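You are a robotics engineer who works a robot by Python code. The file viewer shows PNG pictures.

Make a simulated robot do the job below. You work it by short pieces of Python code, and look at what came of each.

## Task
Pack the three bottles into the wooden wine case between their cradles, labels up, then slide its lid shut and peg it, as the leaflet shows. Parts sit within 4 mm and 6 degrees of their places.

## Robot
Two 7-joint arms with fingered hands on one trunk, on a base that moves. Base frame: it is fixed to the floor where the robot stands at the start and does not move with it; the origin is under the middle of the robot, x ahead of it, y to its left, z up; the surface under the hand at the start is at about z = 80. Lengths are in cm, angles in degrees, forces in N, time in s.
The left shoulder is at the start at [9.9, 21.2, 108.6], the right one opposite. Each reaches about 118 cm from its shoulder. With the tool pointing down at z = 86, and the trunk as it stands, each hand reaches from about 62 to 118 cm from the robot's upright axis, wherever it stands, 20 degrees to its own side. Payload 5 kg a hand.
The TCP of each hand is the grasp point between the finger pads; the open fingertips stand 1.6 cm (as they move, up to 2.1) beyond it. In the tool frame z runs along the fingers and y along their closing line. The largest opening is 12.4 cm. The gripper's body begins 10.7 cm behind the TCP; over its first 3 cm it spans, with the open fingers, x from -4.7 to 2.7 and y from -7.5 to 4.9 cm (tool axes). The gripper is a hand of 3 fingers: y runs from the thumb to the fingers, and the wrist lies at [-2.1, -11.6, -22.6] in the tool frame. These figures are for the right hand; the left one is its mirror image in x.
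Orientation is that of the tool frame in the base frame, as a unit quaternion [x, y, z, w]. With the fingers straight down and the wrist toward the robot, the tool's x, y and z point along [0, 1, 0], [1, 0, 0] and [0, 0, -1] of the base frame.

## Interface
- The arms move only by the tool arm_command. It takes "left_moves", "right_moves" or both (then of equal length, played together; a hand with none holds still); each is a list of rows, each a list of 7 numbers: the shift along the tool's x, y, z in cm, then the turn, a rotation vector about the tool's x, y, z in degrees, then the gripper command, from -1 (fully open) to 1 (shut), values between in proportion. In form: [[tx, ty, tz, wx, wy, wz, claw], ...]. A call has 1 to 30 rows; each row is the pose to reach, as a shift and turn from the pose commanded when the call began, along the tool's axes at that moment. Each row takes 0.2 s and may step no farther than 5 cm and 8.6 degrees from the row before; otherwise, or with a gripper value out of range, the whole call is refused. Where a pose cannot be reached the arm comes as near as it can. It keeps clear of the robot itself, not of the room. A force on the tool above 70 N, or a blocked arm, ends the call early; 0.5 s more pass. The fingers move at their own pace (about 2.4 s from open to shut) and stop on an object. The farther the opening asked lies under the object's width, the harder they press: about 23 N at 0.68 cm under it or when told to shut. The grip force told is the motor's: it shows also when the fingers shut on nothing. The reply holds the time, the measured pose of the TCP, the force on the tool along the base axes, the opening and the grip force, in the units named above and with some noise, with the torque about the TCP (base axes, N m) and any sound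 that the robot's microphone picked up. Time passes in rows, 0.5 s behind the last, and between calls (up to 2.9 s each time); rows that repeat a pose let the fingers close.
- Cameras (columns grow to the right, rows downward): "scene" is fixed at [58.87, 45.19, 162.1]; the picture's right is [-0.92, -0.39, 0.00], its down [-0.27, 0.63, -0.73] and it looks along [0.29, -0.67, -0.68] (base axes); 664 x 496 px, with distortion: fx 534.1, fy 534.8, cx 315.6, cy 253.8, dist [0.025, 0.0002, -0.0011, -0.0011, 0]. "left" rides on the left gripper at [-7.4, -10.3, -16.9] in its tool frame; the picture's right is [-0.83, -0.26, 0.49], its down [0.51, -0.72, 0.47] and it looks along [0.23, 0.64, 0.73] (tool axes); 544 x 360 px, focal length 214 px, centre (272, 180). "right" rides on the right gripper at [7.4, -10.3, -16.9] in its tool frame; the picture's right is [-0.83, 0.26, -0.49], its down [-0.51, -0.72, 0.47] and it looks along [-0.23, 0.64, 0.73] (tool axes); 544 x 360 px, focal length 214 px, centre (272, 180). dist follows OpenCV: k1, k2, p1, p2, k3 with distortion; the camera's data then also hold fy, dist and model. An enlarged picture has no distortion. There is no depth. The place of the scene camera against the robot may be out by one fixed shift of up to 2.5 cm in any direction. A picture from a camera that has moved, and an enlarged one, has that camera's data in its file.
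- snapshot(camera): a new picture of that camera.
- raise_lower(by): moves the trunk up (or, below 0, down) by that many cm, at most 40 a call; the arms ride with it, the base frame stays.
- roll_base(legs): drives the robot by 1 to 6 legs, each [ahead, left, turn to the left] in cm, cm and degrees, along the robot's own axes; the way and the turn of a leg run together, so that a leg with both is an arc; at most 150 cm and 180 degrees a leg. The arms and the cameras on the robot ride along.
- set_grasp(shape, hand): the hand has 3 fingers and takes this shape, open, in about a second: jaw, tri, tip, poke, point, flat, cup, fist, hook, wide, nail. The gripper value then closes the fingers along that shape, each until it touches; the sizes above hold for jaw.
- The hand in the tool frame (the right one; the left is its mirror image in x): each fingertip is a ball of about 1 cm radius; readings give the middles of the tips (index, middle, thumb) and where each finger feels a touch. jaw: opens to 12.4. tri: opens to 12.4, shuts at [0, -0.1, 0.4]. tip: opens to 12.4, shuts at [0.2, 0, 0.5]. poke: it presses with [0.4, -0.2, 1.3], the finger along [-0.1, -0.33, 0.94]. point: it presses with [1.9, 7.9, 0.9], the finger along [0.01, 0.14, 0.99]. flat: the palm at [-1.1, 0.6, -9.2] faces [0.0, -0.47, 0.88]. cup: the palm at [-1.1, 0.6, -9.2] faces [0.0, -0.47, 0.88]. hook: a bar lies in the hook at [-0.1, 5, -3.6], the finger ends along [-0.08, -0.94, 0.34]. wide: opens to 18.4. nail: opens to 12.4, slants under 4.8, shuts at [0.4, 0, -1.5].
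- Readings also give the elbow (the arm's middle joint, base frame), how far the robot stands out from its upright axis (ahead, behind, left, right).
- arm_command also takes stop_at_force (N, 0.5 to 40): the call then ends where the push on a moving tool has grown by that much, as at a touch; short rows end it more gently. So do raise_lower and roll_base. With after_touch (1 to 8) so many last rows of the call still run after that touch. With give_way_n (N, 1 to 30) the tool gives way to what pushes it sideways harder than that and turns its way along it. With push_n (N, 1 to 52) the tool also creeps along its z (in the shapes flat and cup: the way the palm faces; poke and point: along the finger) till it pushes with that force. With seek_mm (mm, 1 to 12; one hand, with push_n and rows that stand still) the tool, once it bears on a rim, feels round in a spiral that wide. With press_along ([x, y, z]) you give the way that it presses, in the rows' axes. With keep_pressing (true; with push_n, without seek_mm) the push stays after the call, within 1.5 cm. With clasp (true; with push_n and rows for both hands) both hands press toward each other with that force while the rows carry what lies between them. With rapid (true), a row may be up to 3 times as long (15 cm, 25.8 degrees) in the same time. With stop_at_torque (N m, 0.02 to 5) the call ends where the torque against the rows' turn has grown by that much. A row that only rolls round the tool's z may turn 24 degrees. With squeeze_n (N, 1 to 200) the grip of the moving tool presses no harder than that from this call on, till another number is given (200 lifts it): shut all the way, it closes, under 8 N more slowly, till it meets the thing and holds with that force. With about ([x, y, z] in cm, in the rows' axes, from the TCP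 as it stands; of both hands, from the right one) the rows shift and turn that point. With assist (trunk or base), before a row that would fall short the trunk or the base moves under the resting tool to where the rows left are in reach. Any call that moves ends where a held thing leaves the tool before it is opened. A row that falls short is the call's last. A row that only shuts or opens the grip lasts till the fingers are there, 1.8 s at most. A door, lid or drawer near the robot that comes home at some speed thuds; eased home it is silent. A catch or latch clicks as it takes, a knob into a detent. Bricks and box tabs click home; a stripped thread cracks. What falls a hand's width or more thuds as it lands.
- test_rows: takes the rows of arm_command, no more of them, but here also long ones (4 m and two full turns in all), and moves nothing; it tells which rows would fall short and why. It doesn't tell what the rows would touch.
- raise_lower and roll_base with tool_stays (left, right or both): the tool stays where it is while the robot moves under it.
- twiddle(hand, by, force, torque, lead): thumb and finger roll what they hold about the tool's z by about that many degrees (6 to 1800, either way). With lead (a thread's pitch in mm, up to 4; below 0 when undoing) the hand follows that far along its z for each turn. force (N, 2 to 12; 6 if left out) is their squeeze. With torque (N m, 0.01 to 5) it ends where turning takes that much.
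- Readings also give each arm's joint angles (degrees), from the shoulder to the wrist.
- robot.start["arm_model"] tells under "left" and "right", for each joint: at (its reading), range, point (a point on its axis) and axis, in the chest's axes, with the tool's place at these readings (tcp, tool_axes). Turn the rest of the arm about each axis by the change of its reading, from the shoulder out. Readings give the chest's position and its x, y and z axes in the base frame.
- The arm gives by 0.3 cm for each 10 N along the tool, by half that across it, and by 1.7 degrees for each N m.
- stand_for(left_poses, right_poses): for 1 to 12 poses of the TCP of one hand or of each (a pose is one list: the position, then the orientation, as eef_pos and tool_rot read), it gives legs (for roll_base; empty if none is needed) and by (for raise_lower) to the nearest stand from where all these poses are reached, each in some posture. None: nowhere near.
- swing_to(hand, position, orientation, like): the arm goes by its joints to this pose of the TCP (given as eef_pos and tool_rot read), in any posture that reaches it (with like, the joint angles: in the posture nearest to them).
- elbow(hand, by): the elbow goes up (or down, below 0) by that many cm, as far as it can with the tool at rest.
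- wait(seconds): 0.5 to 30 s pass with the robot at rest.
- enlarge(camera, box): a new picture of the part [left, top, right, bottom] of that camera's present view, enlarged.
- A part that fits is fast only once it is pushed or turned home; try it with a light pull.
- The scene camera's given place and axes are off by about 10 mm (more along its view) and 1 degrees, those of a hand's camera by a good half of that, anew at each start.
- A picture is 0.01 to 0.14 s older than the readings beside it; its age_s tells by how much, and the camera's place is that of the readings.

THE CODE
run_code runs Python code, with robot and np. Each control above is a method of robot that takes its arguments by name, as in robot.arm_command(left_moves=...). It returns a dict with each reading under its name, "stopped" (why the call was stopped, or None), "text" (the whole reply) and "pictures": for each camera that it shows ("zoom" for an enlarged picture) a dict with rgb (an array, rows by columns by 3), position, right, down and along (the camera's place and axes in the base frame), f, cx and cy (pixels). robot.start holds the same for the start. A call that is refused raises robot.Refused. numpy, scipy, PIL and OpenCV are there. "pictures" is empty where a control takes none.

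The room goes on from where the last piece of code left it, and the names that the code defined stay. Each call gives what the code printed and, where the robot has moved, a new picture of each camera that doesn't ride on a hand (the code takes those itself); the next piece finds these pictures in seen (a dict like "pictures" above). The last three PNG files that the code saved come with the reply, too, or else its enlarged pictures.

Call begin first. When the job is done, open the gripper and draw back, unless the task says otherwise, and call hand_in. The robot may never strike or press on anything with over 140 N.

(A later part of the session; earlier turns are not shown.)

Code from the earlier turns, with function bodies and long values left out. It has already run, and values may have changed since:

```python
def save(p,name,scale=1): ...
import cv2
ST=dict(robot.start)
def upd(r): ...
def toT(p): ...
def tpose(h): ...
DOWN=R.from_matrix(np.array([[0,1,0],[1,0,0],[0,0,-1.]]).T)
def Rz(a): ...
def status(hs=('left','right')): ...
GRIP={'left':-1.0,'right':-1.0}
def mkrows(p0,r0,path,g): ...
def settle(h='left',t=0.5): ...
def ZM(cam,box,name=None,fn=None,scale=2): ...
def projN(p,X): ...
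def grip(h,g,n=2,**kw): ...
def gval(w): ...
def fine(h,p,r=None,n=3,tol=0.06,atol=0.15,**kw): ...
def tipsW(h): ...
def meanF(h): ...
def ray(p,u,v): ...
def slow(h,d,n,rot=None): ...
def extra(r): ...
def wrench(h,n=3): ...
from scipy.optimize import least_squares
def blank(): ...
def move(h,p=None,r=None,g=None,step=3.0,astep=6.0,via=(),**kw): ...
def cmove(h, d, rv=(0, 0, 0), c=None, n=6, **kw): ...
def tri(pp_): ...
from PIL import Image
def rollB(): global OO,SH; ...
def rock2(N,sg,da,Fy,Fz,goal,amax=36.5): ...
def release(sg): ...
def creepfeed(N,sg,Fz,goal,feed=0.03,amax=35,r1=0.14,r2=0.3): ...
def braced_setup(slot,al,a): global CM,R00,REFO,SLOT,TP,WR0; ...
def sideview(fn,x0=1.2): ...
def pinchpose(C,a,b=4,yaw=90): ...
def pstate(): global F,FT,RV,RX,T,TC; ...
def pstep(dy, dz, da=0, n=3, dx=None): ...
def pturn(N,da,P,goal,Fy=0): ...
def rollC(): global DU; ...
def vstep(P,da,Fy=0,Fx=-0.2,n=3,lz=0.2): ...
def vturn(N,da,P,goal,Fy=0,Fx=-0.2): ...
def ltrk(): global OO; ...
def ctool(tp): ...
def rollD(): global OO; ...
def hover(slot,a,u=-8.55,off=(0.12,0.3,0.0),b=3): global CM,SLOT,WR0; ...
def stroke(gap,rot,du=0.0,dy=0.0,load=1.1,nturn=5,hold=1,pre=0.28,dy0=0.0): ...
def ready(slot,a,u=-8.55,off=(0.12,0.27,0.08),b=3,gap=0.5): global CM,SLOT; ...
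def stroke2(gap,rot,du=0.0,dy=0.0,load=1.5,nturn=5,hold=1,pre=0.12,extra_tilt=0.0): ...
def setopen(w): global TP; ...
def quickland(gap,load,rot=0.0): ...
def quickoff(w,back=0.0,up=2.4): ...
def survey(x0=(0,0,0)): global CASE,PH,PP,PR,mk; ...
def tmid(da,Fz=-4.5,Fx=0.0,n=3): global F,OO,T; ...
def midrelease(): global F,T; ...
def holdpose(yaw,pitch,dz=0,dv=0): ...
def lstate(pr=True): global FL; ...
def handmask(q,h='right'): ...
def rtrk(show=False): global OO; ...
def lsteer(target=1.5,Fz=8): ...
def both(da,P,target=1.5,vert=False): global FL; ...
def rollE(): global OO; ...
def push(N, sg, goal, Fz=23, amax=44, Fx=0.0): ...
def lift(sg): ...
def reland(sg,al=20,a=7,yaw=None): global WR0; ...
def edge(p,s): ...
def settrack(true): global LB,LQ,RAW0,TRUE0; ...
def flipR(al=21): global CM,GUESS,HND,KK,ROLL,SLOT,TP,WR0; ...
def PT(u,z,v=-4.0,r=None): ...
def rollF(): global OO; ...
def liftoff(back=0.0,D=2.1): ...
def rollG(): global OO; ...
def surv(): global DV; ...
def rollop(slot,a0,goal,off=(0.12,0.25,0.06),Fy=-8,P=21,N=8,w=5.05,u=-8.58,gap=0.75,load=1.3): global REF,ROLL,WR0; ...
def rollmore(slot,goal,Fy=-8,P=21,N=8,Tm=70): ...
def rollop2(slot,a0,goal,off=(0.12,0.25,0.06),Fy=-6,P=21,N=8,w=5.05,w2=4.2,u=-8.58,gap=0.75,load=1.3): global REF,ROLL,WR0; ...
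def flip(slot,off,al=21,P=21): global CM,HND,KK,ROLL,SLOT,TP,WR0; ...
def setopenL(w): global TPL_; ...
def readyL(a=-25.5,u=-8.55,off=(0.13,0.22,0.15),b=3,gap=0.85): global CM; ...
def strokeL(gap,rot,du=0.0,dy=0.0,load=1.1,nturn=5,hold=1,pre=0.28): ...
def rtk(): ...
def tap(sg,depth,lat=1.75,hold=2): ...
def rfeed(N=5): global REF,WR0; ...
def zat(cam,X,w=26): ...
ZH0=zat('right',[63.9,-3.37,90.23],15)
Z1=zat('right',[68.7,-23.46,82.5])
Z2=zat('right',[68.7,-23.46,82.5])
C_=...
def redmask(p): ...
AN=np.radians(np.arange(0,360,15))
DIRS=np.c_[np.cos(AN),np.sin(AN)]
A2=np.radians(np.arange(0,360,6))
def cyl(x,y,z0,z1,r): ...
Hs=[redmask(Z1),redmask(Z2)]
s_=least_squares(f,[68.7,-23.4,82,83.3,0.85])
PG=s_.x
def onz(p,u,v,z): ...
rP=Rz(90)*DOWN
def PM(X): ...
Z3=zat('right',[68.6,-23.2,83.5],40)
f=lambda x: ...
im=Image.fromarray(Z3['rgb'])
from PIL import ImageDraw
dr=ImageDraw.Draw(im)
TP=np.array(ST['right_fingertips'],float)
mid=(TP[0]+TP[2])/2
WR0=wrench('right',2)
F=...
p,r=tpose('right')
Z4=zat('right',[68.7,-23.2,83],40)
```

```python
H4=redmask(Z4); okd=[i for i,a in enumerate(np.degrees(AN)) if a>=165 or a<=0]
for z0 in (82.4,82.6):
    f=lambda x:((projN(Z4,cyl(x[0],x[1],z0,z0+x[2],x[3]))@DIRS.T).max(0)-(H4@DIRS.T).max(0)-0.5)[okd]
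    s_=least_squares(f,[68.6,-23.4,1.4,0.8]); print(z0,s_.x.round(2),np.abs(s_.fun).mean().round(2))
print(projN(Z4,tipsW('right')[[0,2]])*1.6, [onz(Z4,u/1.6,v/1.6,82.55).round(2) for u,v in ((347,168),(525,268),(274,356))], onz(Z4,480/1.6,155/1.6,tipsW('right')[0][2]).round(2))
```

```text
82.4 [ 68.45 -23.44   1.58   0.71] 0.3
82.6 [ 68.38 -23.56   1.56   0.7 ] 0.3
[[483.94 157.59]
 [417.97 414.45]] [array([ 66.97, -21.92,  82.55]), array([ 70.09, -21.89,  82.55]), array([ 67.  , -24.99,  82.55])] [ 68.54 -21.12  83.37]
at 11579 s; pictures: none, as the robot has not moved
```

```python
cmove('right',[0,0,0.25],n=2); fine('right',*PM([68.52,-23.48,83.62]),n=4); print(tipsW('right')[[0,2]].round(2),ST['right_touch']); WR0=wrench('right',1)
grip('right',1,6,squeeze_n=5); print(ST['right_touch'],(meanF('right')-WR0[0]).round(1))
grip('right',1,4,squeeze_n=14); F=meanF('right')-WR0[0]; print(ST['right_touch'],F.round(1),tipsW('right')[[0,2]].round(2)); PICK=tpose('right'); 
Z5=zat('right',[68.5,-23.5,83],40)
assert ST['right_touch'] and ST['right_touch'][0] is not None and ST['right_touch'][2] is not None
r=cmove('right',[0,0,1.5],n=6,stop_at_force=8); print(r['stopped'],(toT(ST['right_force'])-WR0[0]).round(1))
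r=cmove('right',[0,0,2.7],n=6,stop_at_force=8); print(r['stopped'],ST['right_opening'],ST['right_touch']); settle()
Z6=zat('right',tipsW('right')[[0,2]].mean(0)+[0,0,-1.5],40); Image.fromarray(np.hstack([Z5['rgb'],Z6['rgb']])).save('a.png'); blank()
```

```text
[[ 68.35 -21.46  83.61]
 [ 68.52 -25.66  83.8 ]] None
right opening 1.14 grip 5.2 tips [[0.27, 1.58, 0.55], [-1.25, -0.44, -6.76], [0.07, -1.48, 0.39]] 
[[0.11, 0.87, 0.47], None, [0.04, -0.75, 0.45]] [-0.3 -0.5  0.4]
right opening 0.96 grip 14.6 tips [[0.3, 1.52, 0.48], [-1.25, -0.23, -7.05], [-0.07, -1.49, 0.33]] 
[[0.08, 0.86, 0.62], None, [-0.11, -0.69, 0.39]] [-0.2  0.7  0.6] [[ 68.27 -21.93  83.72]
 [ 68.65 -24.94  83.87]]
None [-0.2  0.3 -0.5]
None 0.98 [[0.16, 0.81, 0.53], None, [0.1, -0.72, 0.38]]
at 11591 s; pictures: scene, a.png, z.png
```

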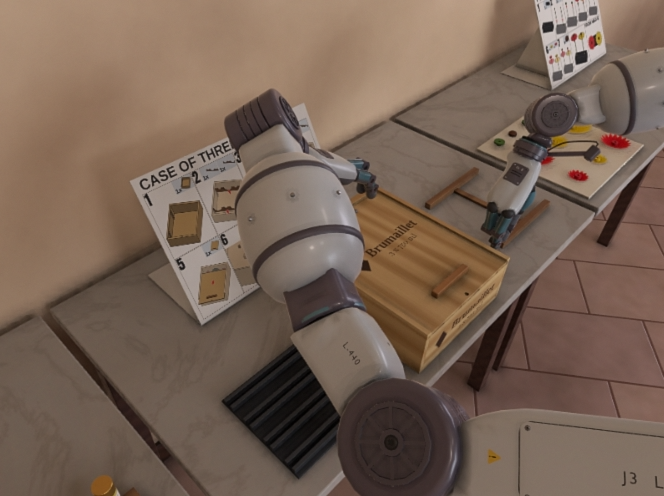

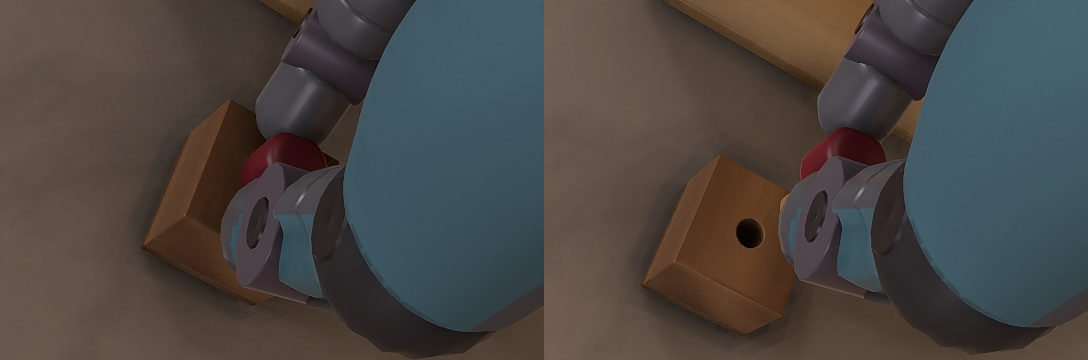

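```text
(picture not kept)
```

```python
def holec(p,guess,z,rad=45):
    g=cv2.GaussianBlur(p['rgb'].astype('float32').mean(-1),(0,0),1.0); c=projN(p,np.array([guess]))[0]; yy,xx=np.mgrid[:g.shape[0],:g.shape[1]]; win=np.hypot(xx-c[0],yy-c[1])<rad
    m=((g<0.62*np.percentile(g[win],60))&win).astype('uint8'); n,lab,st,ce=cv2.connectedComponentsWithStats(m); k=1+np.argmin([np.hypot(*(ce[i]-c))+ (100 if st[i,4]<80 else 0) for i in range(1,n)])
    hull=cv2.convexHull(np.argwhere(lab==k)[:,::-1].astype('int32'))[:,0]; P=np.array([onz(p,u,v,z) for u,v in hull]); cc,rr=cv2.minEnclosingCircle((P[:,:2]*100).astype('float32')); return np.array([cc[0]/100,cc[1]/100,z]),rr/100
HB,rb=holec(Z6,[68.5,-23.45,82.55],82.55,30); print('block hole',HB.round(2),round(rb,2)); p6,r6=tpose('right'); OFF=PICK[0]-HB; print('off',OFF.round(2),(p6-PICK[0]).round(2),(r6*PICK[1].inv()).as_rotvec(degrees=True).round(2),(PICK[1]*rP.inv()).as_rotvec(degrees=True).round(2))
rI=PICK[1]; HL=np.array([63.89,-3.39,90.22])
move('right',[67,-22,97],rI,step=2,stop_at_force=4); move('right',HL+OFF+[0,0,6],rI,step=2,stop_at_force=4); fine('right',HL+OFF+[0,0,4.2],rI); settle()
Z7=zat('right',tipsW('right')[[0,2]].mean(0)+[0,0,-1.5],40); HL2,rl=holec(Z7,HL,90.22,30); print('lid hole',HL2.round(2),round(rl,2),ST['right_opening'])
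ZL=zat('left',HL+[0,0,1.5],22); ZS=ZM('scene',[440,250,500,310])
Image.fromarray(np.hstack([Z7['rgb'],ZL['rgb']])).save('a.png'); save(ZS,'b.png',1); blank()
```

```text
block hole [ 68.57 -23.53  82.55] 0.38
off [0.01 0.08 1.65] [0.17 0.07 4.03] [ 0.02 -0.11 -0.11] [0.   0.   0.15]
lid hole [63.81 -3.47 90.22] 0.38 1.05
at 11606 s; pictures: scene, a.png, b.png, z.png
```

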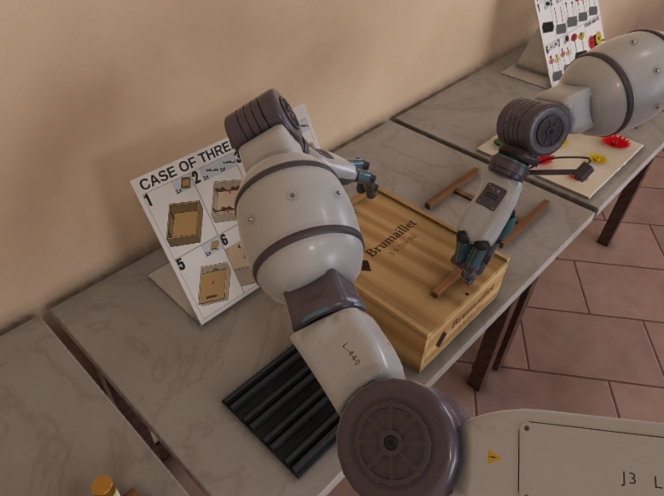

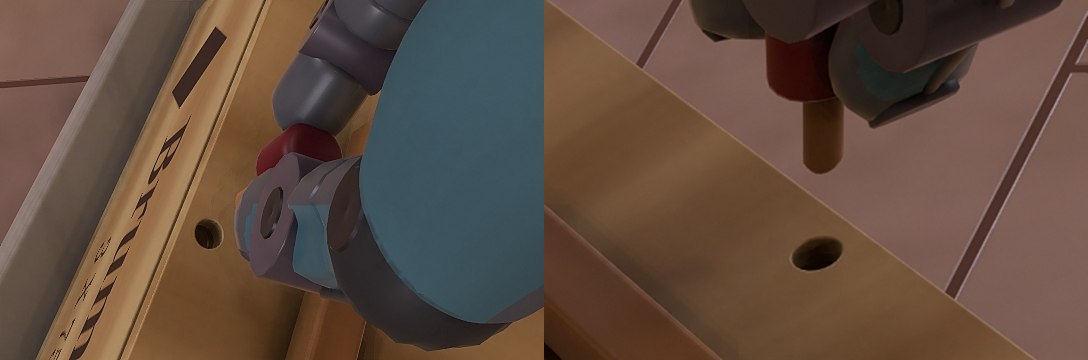

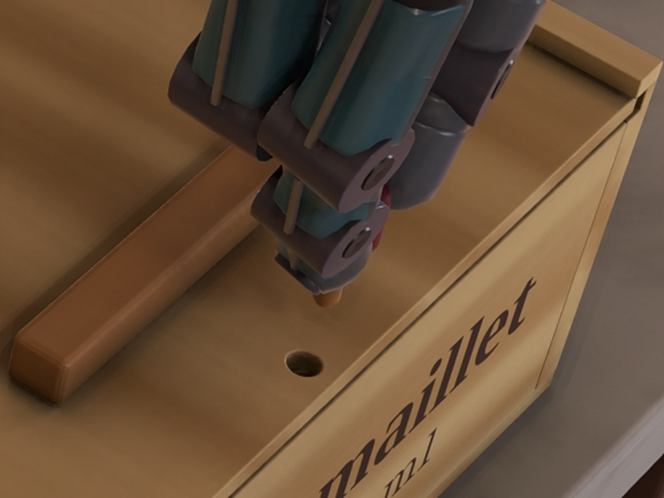

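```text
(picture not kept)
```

```python
def laterr(p,tip,hole):
    H=onz(p,*hole,90.22); o,d=ray(p,*tip); n=np.array([-d[1],d[0]]); n/=np.linalg.norm(n); e=(o[:2]-H[:2])@n; t=((H[:2]-o[:2])@d[:2])/(d[:2]@d[:2]); return n.round(2),round(e,3),round(o[2]+t*d[2]-90.22,2)
print(laterr(ZL,(278.5,160),(274,254)),laterr(ZS,(328,298),(304,364)),(tpose('right')[0]-HL2-OFF).round(2))
fine('right',HL2+OFF+[0,0,2.55],rI,n=4,tol=0.04); settle(); print((tpose('right')[0]-HL2-OFF).round(2),ST['right_touch'])
ZL=zat('left',HL+[0,0,0.8],15); ZS=ZM('scene',[450,270,490,300])
save(ZL,'a.png',2); save(ZS,'b.png',1); blank()
```

```text
(array([ 0.84, -0.54]), np.float64(-0.109), np.float64(2.18)) (array([0.93, 0.37]), np.float64(-0.104), np.float64(2.14)) [0.01 0.1  4.17]
[-0.2  -0.05  2.62] [[0.22, 0.78, 0.48], None, [-0.01, -0.69, 0.47]]
at 11609 s; pictures: scene, a.png, b.png, z.png
```

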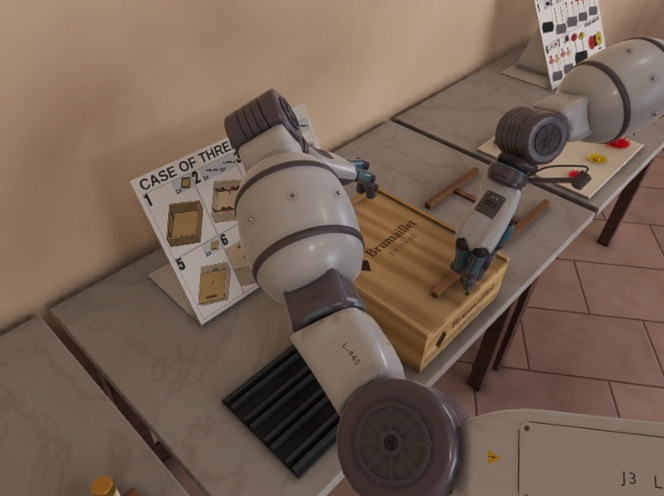

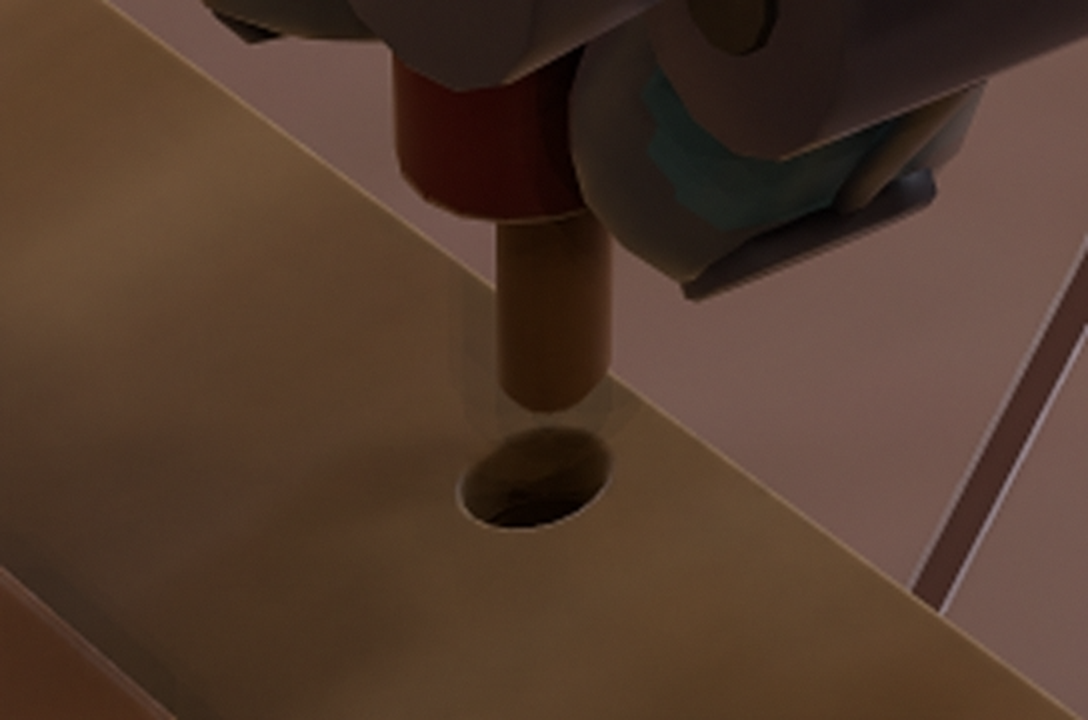

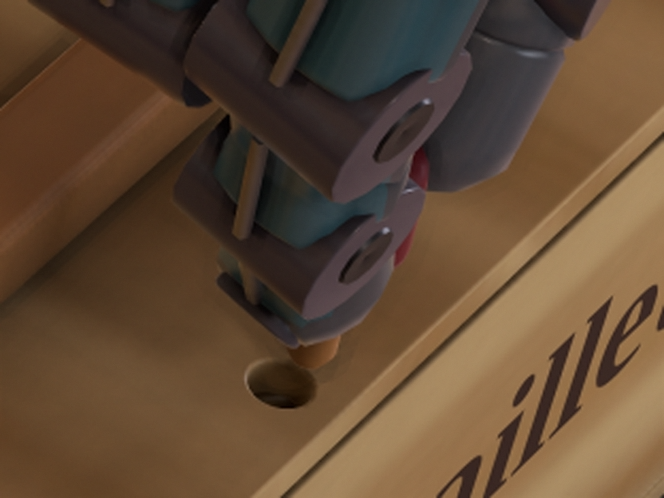

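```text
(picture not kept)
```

```python
def solve(a,b): return np.linalg.solve(np.array([a[0],b[0]]),[a[1],b[1]])
a_,b_=laterr(ZL,(553/2,372/2),(535/2,478/2)),laterr(ZS,(314,350),(281,384)); e=solve(a_,b_); pc=tpose('right')[0]; print(a_,b_,e.round(2)); GO=pc[:2]-e; print('goal offset',(GO-(HL2+OFF)[:2]).round(2))
GO=0.5*(GO+(HL2+OFF)[:2]+[0.13,0.085])
def mpos(n=3): return np.mean([upd(robot.wait(seconds=0.5)) and tpose('right')[0] for i in range(n)],0)
for i in range(5):
    pc=mpos(2); d=np.r_[GO-pc[:2],(HL2+OFF)[2]+2.4-pc[2]]; print(d.round(2))
    if np.linalg.norm(d[:2])<0.06: break
    cmove('right',d*[0.8,0.8,0.5],n=3)
ZL=zat('left',HL+[0,0,0.8],15); ZS=ZM('scene',[450,270,490,300])
save(ZL,'a.png',2); save(ZS,'b.png',1); blank()
```

```text
(array([ 0.84, -0.54]), np.float64(-0.11), np.float64(0.85)) (array([0.93, 0.37]), np.float64(-0.254), np.float64(0.7)) [-0.22 -0.14]
goal offset [0.02 0.09]
[ 0.28  0.13 -0.22]
[-0.19  0.13 -0.16]
[ 0.04 -0.09 -0.02]
[ 0.1  -0.14  0.02]
[0.   0.04 0.01]
at 11618 s; pictures: scene, a.png, b.png, z.png
```

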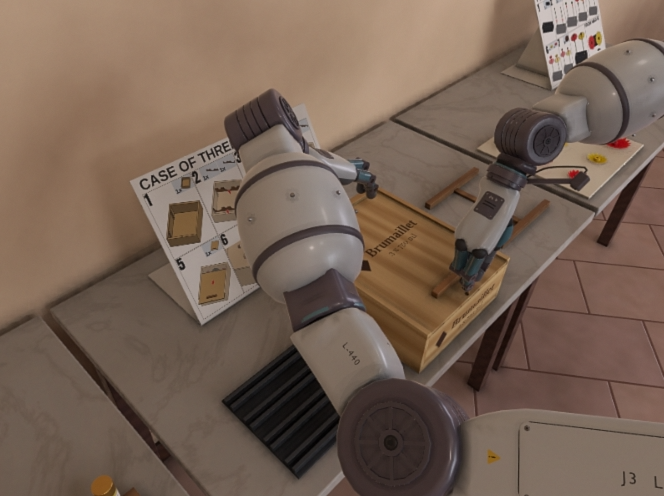

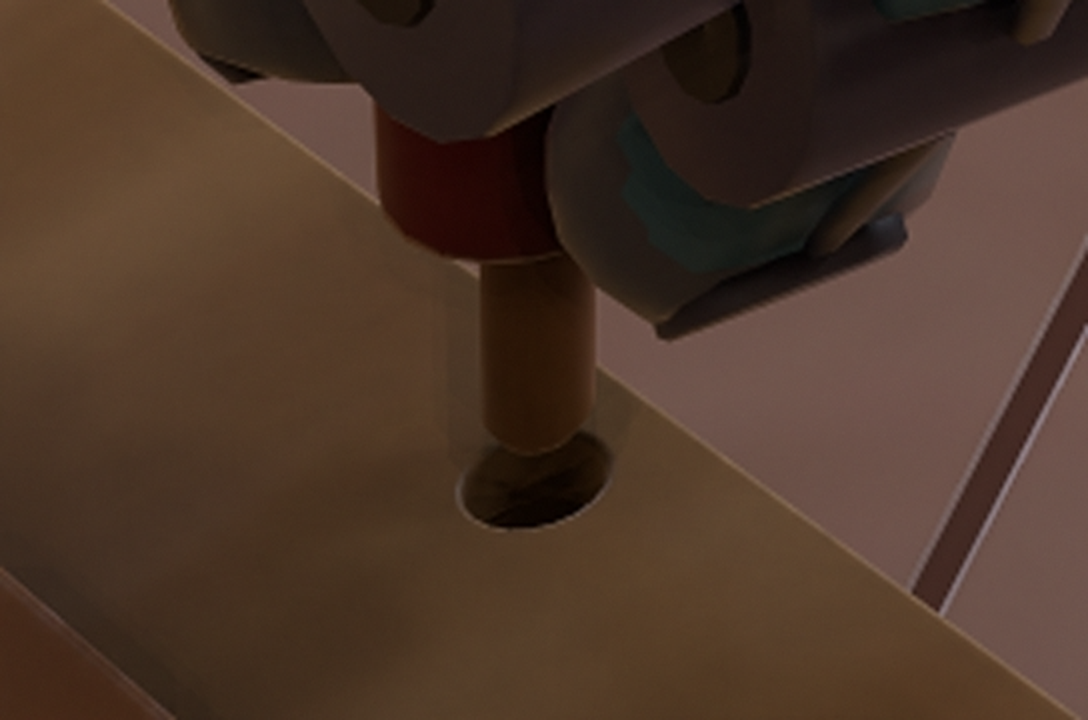

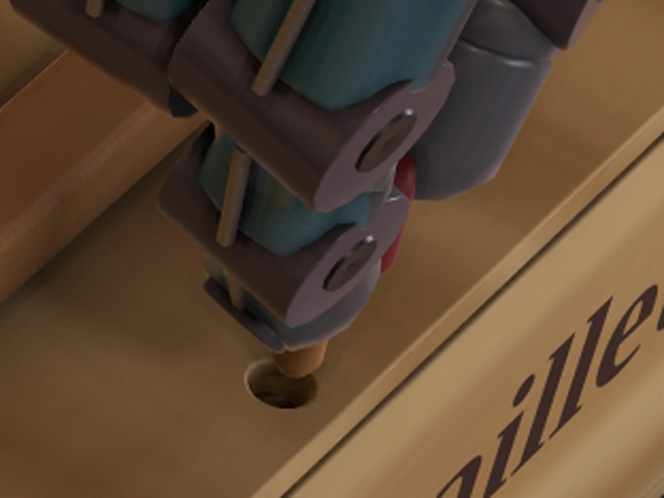

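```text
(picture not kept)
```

```python
WR0=wrench('right',1); p0,r0=tpose('right'); zt=(HL2+OFF)[2]
K=[(p0+[0.05*min(1,f*3),0.08*min(1,f*3),(zt+0.02-p0[2])*f],r0) for f in (0.15,0.3,0.45,0.6,0.8,1.0)]
r=upd(robot.arm_command(right_moves=mkrows(p0,r0,K,GRIP['right']),stop_at_force=6)); extra(r); F=toT(ST['right_force'])-WR0[0]; h=tpose('right')[0][2]-zt; print(r['stopped'],F.round(1),'above seat',round(h,2),ST['right_touch'])
ZL=zat('left',HL+[0,0,0.8],15); save(ZL,'a.png',1.4)
if h<0.45:
    grip('right',gval(2.9),2,squeeze_n=200); cmove('right',[0,0,3.2],n=4); settle(); ZL=zat('left',HL+[0,0,0.8],15); save(ZL,'b.png',1.6)
blank()
```

```text
>> stopped in row 6 (right hand): the force on the tool changed by as much as was asked; the commanded pose now lies on the row's line, as far along as the tool got
stopped in row 6 (right hand): the force on the tool changed by as much as was asked; the commanded pose now lies on the row's line, as far along as the tool got [-1.3 -1.1  0.6] above seat 0.76 [[0.07, 0.7, 0.53], None, [0.01, -0.77, 0.39]]
at 11620 s; pictures: scene, a.png, z.png
```

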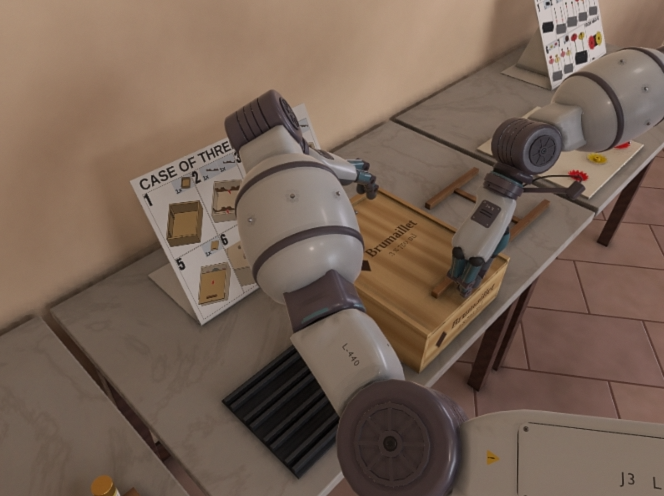

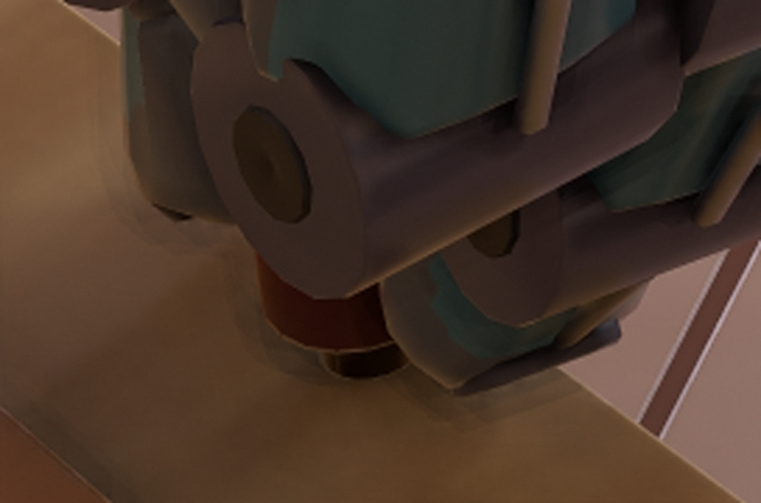

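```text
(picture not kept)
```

```python
p0,r0=tpose('right')
K=[(p0+[-0.07,-0.05,(zt-0.25-p0[2])*f],r0) for f in (0.3,0.55,0.8,1.0,1.0)]
r=upd(robot.arm_command(right_moves=mkrows(p0,r0,K,GRIP['right']),stop_at_force=14)); extra(r); F=toT(ST['right_force'])-WR0[0]; h=tpose('right')[0][2]-zt; print(r['stopped'],F.round(1),'above seat',round(h,2),ST['right_touch'],[l for l in r['text'].split('\n') if 'sound' in l or 'click' in l])
p0,r0=tpose('right'); GRIP['right']=gval(3.0)
r=upd(robot.arm_command(right_moves=mkrows(p0,r0,[(p0+[0,0,z],r0) for z in (0.1,0.15,0.2,1.2,2.4,3.6,4.5)],GRIP['right']),squeeze_n=200)); extra(r); settle()
ZL=zat('left',HL+[0,0,0.8],15); ZR=zat('right',HL+[0,0,0.8],22); Image.fromarray(np.hstack([ZL['rgb'],ZR['rgb']])).save('a.png')
blank()
```

```text
None [-1.9 -2.6 13.7] above seat 0.27 [[0.14, 0.58, 0.35], None, [-0.01, -0.9, 0.44]] []
at 11626 s; pictures: scene, a.png, z.png
```

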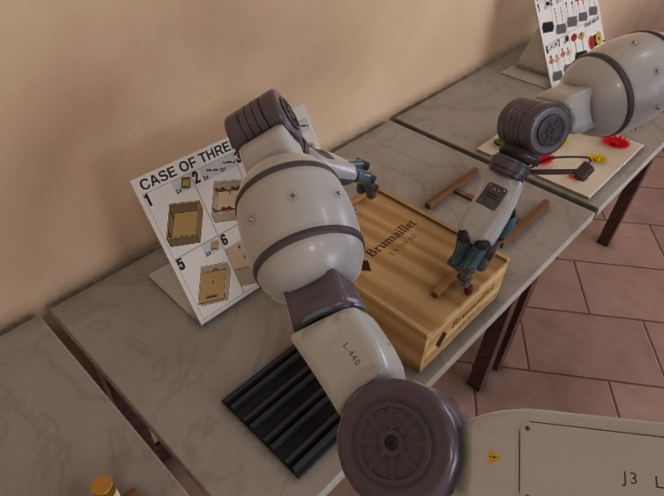

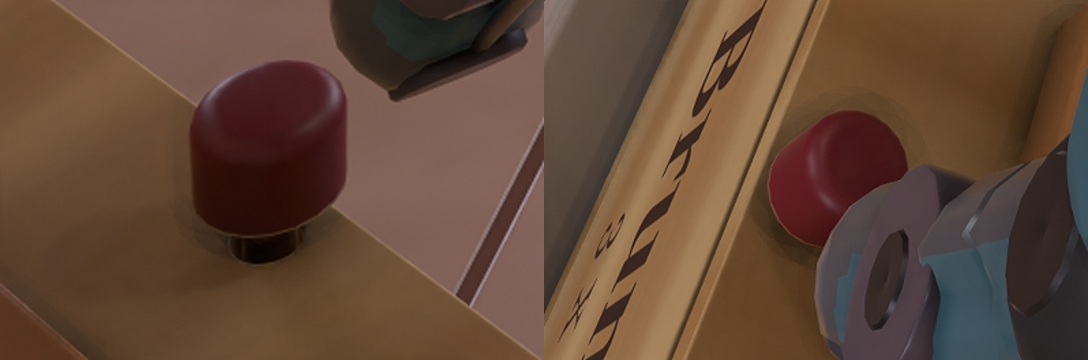

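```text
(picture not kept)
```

```python
cmove('right',[0,0,0.8],n=2); grip('right',1,6,squeeze_n=25); upd(robot.wait(seconds=0.5)); TP=np.mean([upd(robot.wait(seconds=0.5)) and np.array(ST['right_fingertips'],float) for j in range(2)],0); mid=(TP[0]+TP[2])/2; print(TP.round(2))
fine('right',*PM([63.83,-3.37,93.9]),n=4); print(tipsW('right')[[0,2]].round(2),ST['right_touch']); WR0=wrench('right',1)
p0,r0=tpose('right'); K=[(p0+[0,0,-d],r0) for d in (0.4,0.8,1.2,1.6,2.0,2.4,2.8,3.1)]
r=upd(robot.arm_command(right_moves=mkrows(p0,r0,K,GRIP['right']),stop_at_force=28)); extra(r); F=toT(ST['right_force'])-WR0[0]; print(r['stopped'],F.round(1),tipsW('right')[[0,2]].round(2),ST['right_touch'],[l for l in r['text'].split('\n') if 'sound' in l or 'click' in l])
cmove('right',[0,0,4.5],n=4); settle()
ZL=zat('left',HL+[0,0,0.8],15); ZR=zat('right',HL+[0,0,0.8],22); Image.fromarray(np.hstack([ZL['rgb'],ZR['rgb']])).save('a.png')
blank()
```

```text
right opening 0.0 grip 22.6 tips [[0.45, 0.73, 0.53], [-1.32, -0.31, -6.94], [-0.08, -0.65, 0.3]] 
[[ 0.55 -0.35  0.24]
 [-1.29 -0.26 -7.01]
 [-0.92  0.28 -0.09]]
[[63.17 -3.9  93.93]
 [64.73 -2.78 94.  ]] None
  >> heard: snap | stopped in row 8 (right hand): the force on the tool changed by as much as was asked; the commanded pose now lies on the row's line, as far along as the tool got
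stopped in row 8 (right hand): the force on the tool changed by as much as was asked; the commanded pose now lies on the row's line, as far along as the tool got [0.5 0.2 5.2] [[63.48 -3.88 92.85]
 [64.97 -2.63 92.86]] None []
at 11641 s; pictures: scene, a.png, z.png
```

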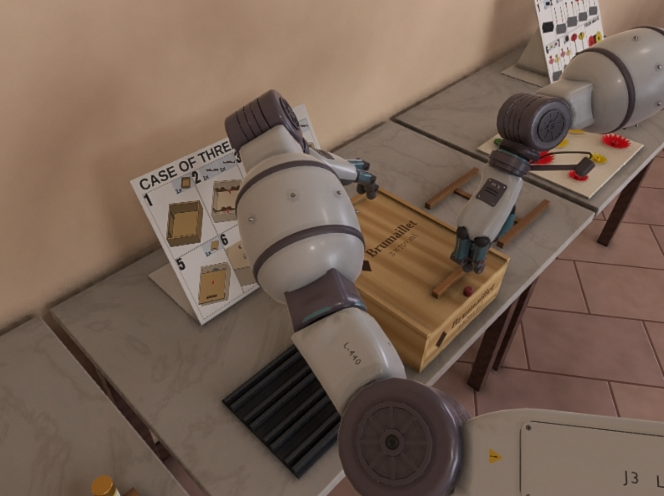

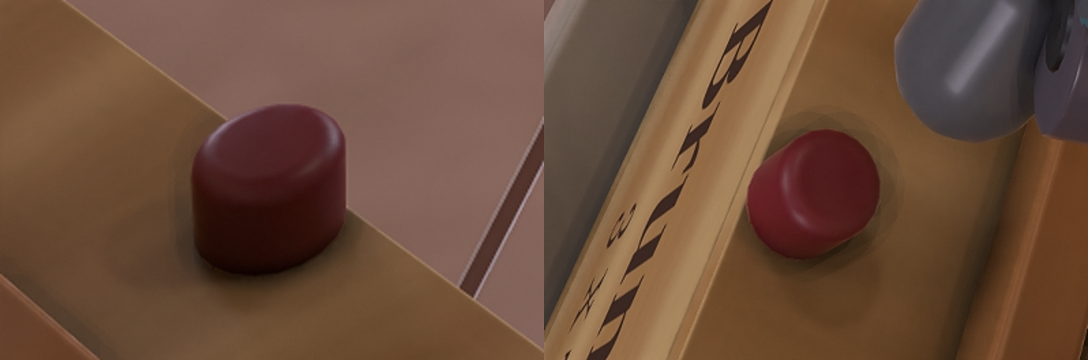

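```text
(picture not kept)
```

```python
cmove('right',[0,0,3],n=3); grip('right',-1,5,squeeze_n=200)
move('right',[66,-30,108],Rz(70)*DOWN,via=[([66,-12,106],Rz(90)*DOWN)],stop_at_force=5); settle(); ZR=ZM('right',[0,0,544,360])
ZL=ZM('left',[0,0,544,360])
move('left',[72,34,112],Rz(-60)*DOWN,via=[([83,22,108],Rz(-80)*DOWN)],stop_at_force=5); upd(robot.wait(seconds=2.0)); status()
Image.fromarray(np.hstack([ZL['rgb'],ZR['rgb']])).save('a.png'); save(ZM('scene',[280,160,560,380]),'b.png',1.3); blank()
```

```text
right opening 11.73 grip 0.0 tips [[0.04, 7.05, 0.27], [-1.31, -0.51, -5.78], [-0.01, -7.23, 0.3]] 
left p [ 72.05  34.04 111.92] rv/DOWN [  0.1   -0.07 -60.14] F [-0.58  0.09 -0.6 ] T [-0.01 -0.01 -0.04] open 18.34 grip 0.0
    q [75.8, 61.1, -31.9, 97.9, 95.5, -84.7, -31.8] elbow [ 30.04  58.62 116.31]
right p [ 66.26 -29.96 108.25] rv/DOWN [-0.07 -0.1  69.87] F [-0.16  0.69  0.5 ] T [0.02 0.01 0.01] open 11.73 grip 0.1
    q [123.6, 68.9, -100.4, 110.6, 113.6, -56.5, -34.9] elbow [ 29.   -67.94 131.92]
at 11679 s; pictures: scene, a.png, b.png, z.png
```

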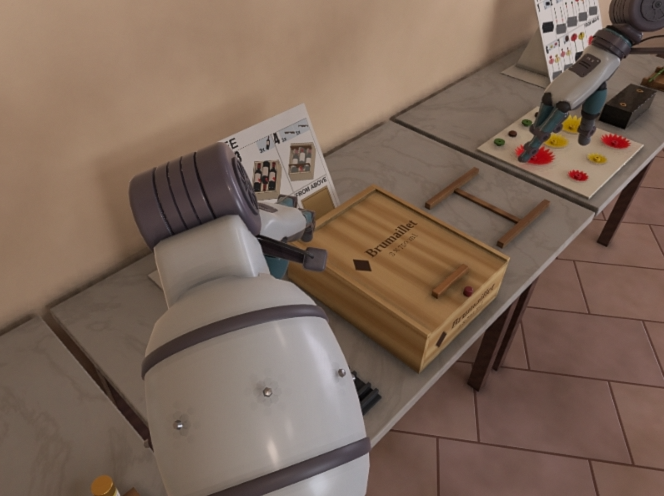

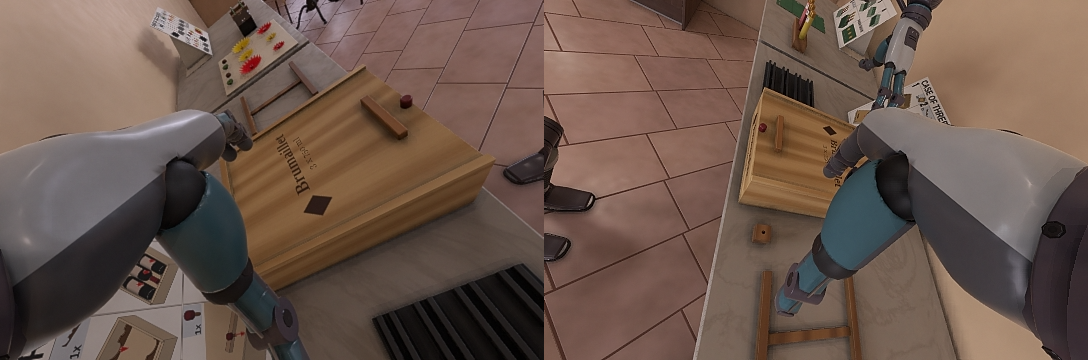

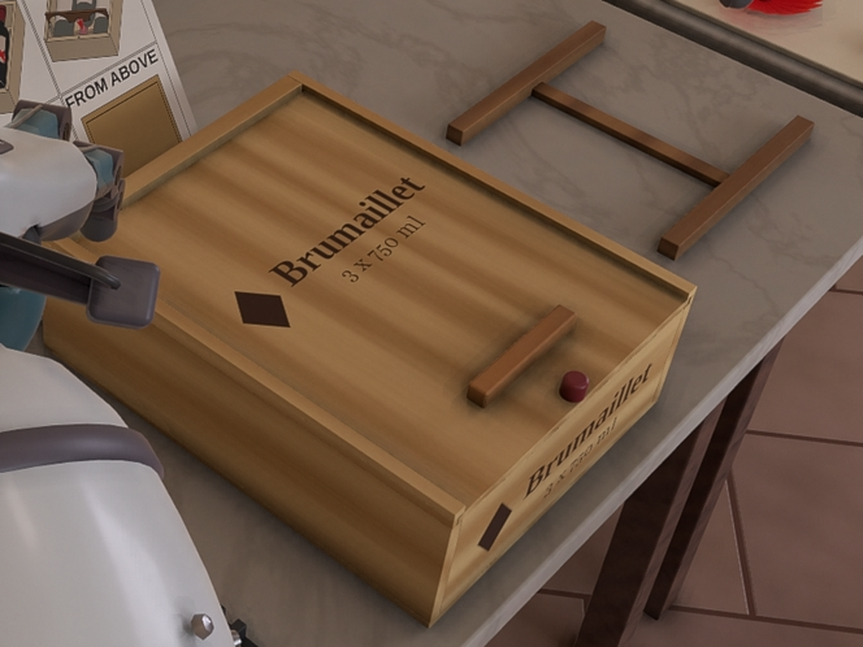

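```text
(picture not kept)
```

Request:
hand_in()

```text
Handed in.
```

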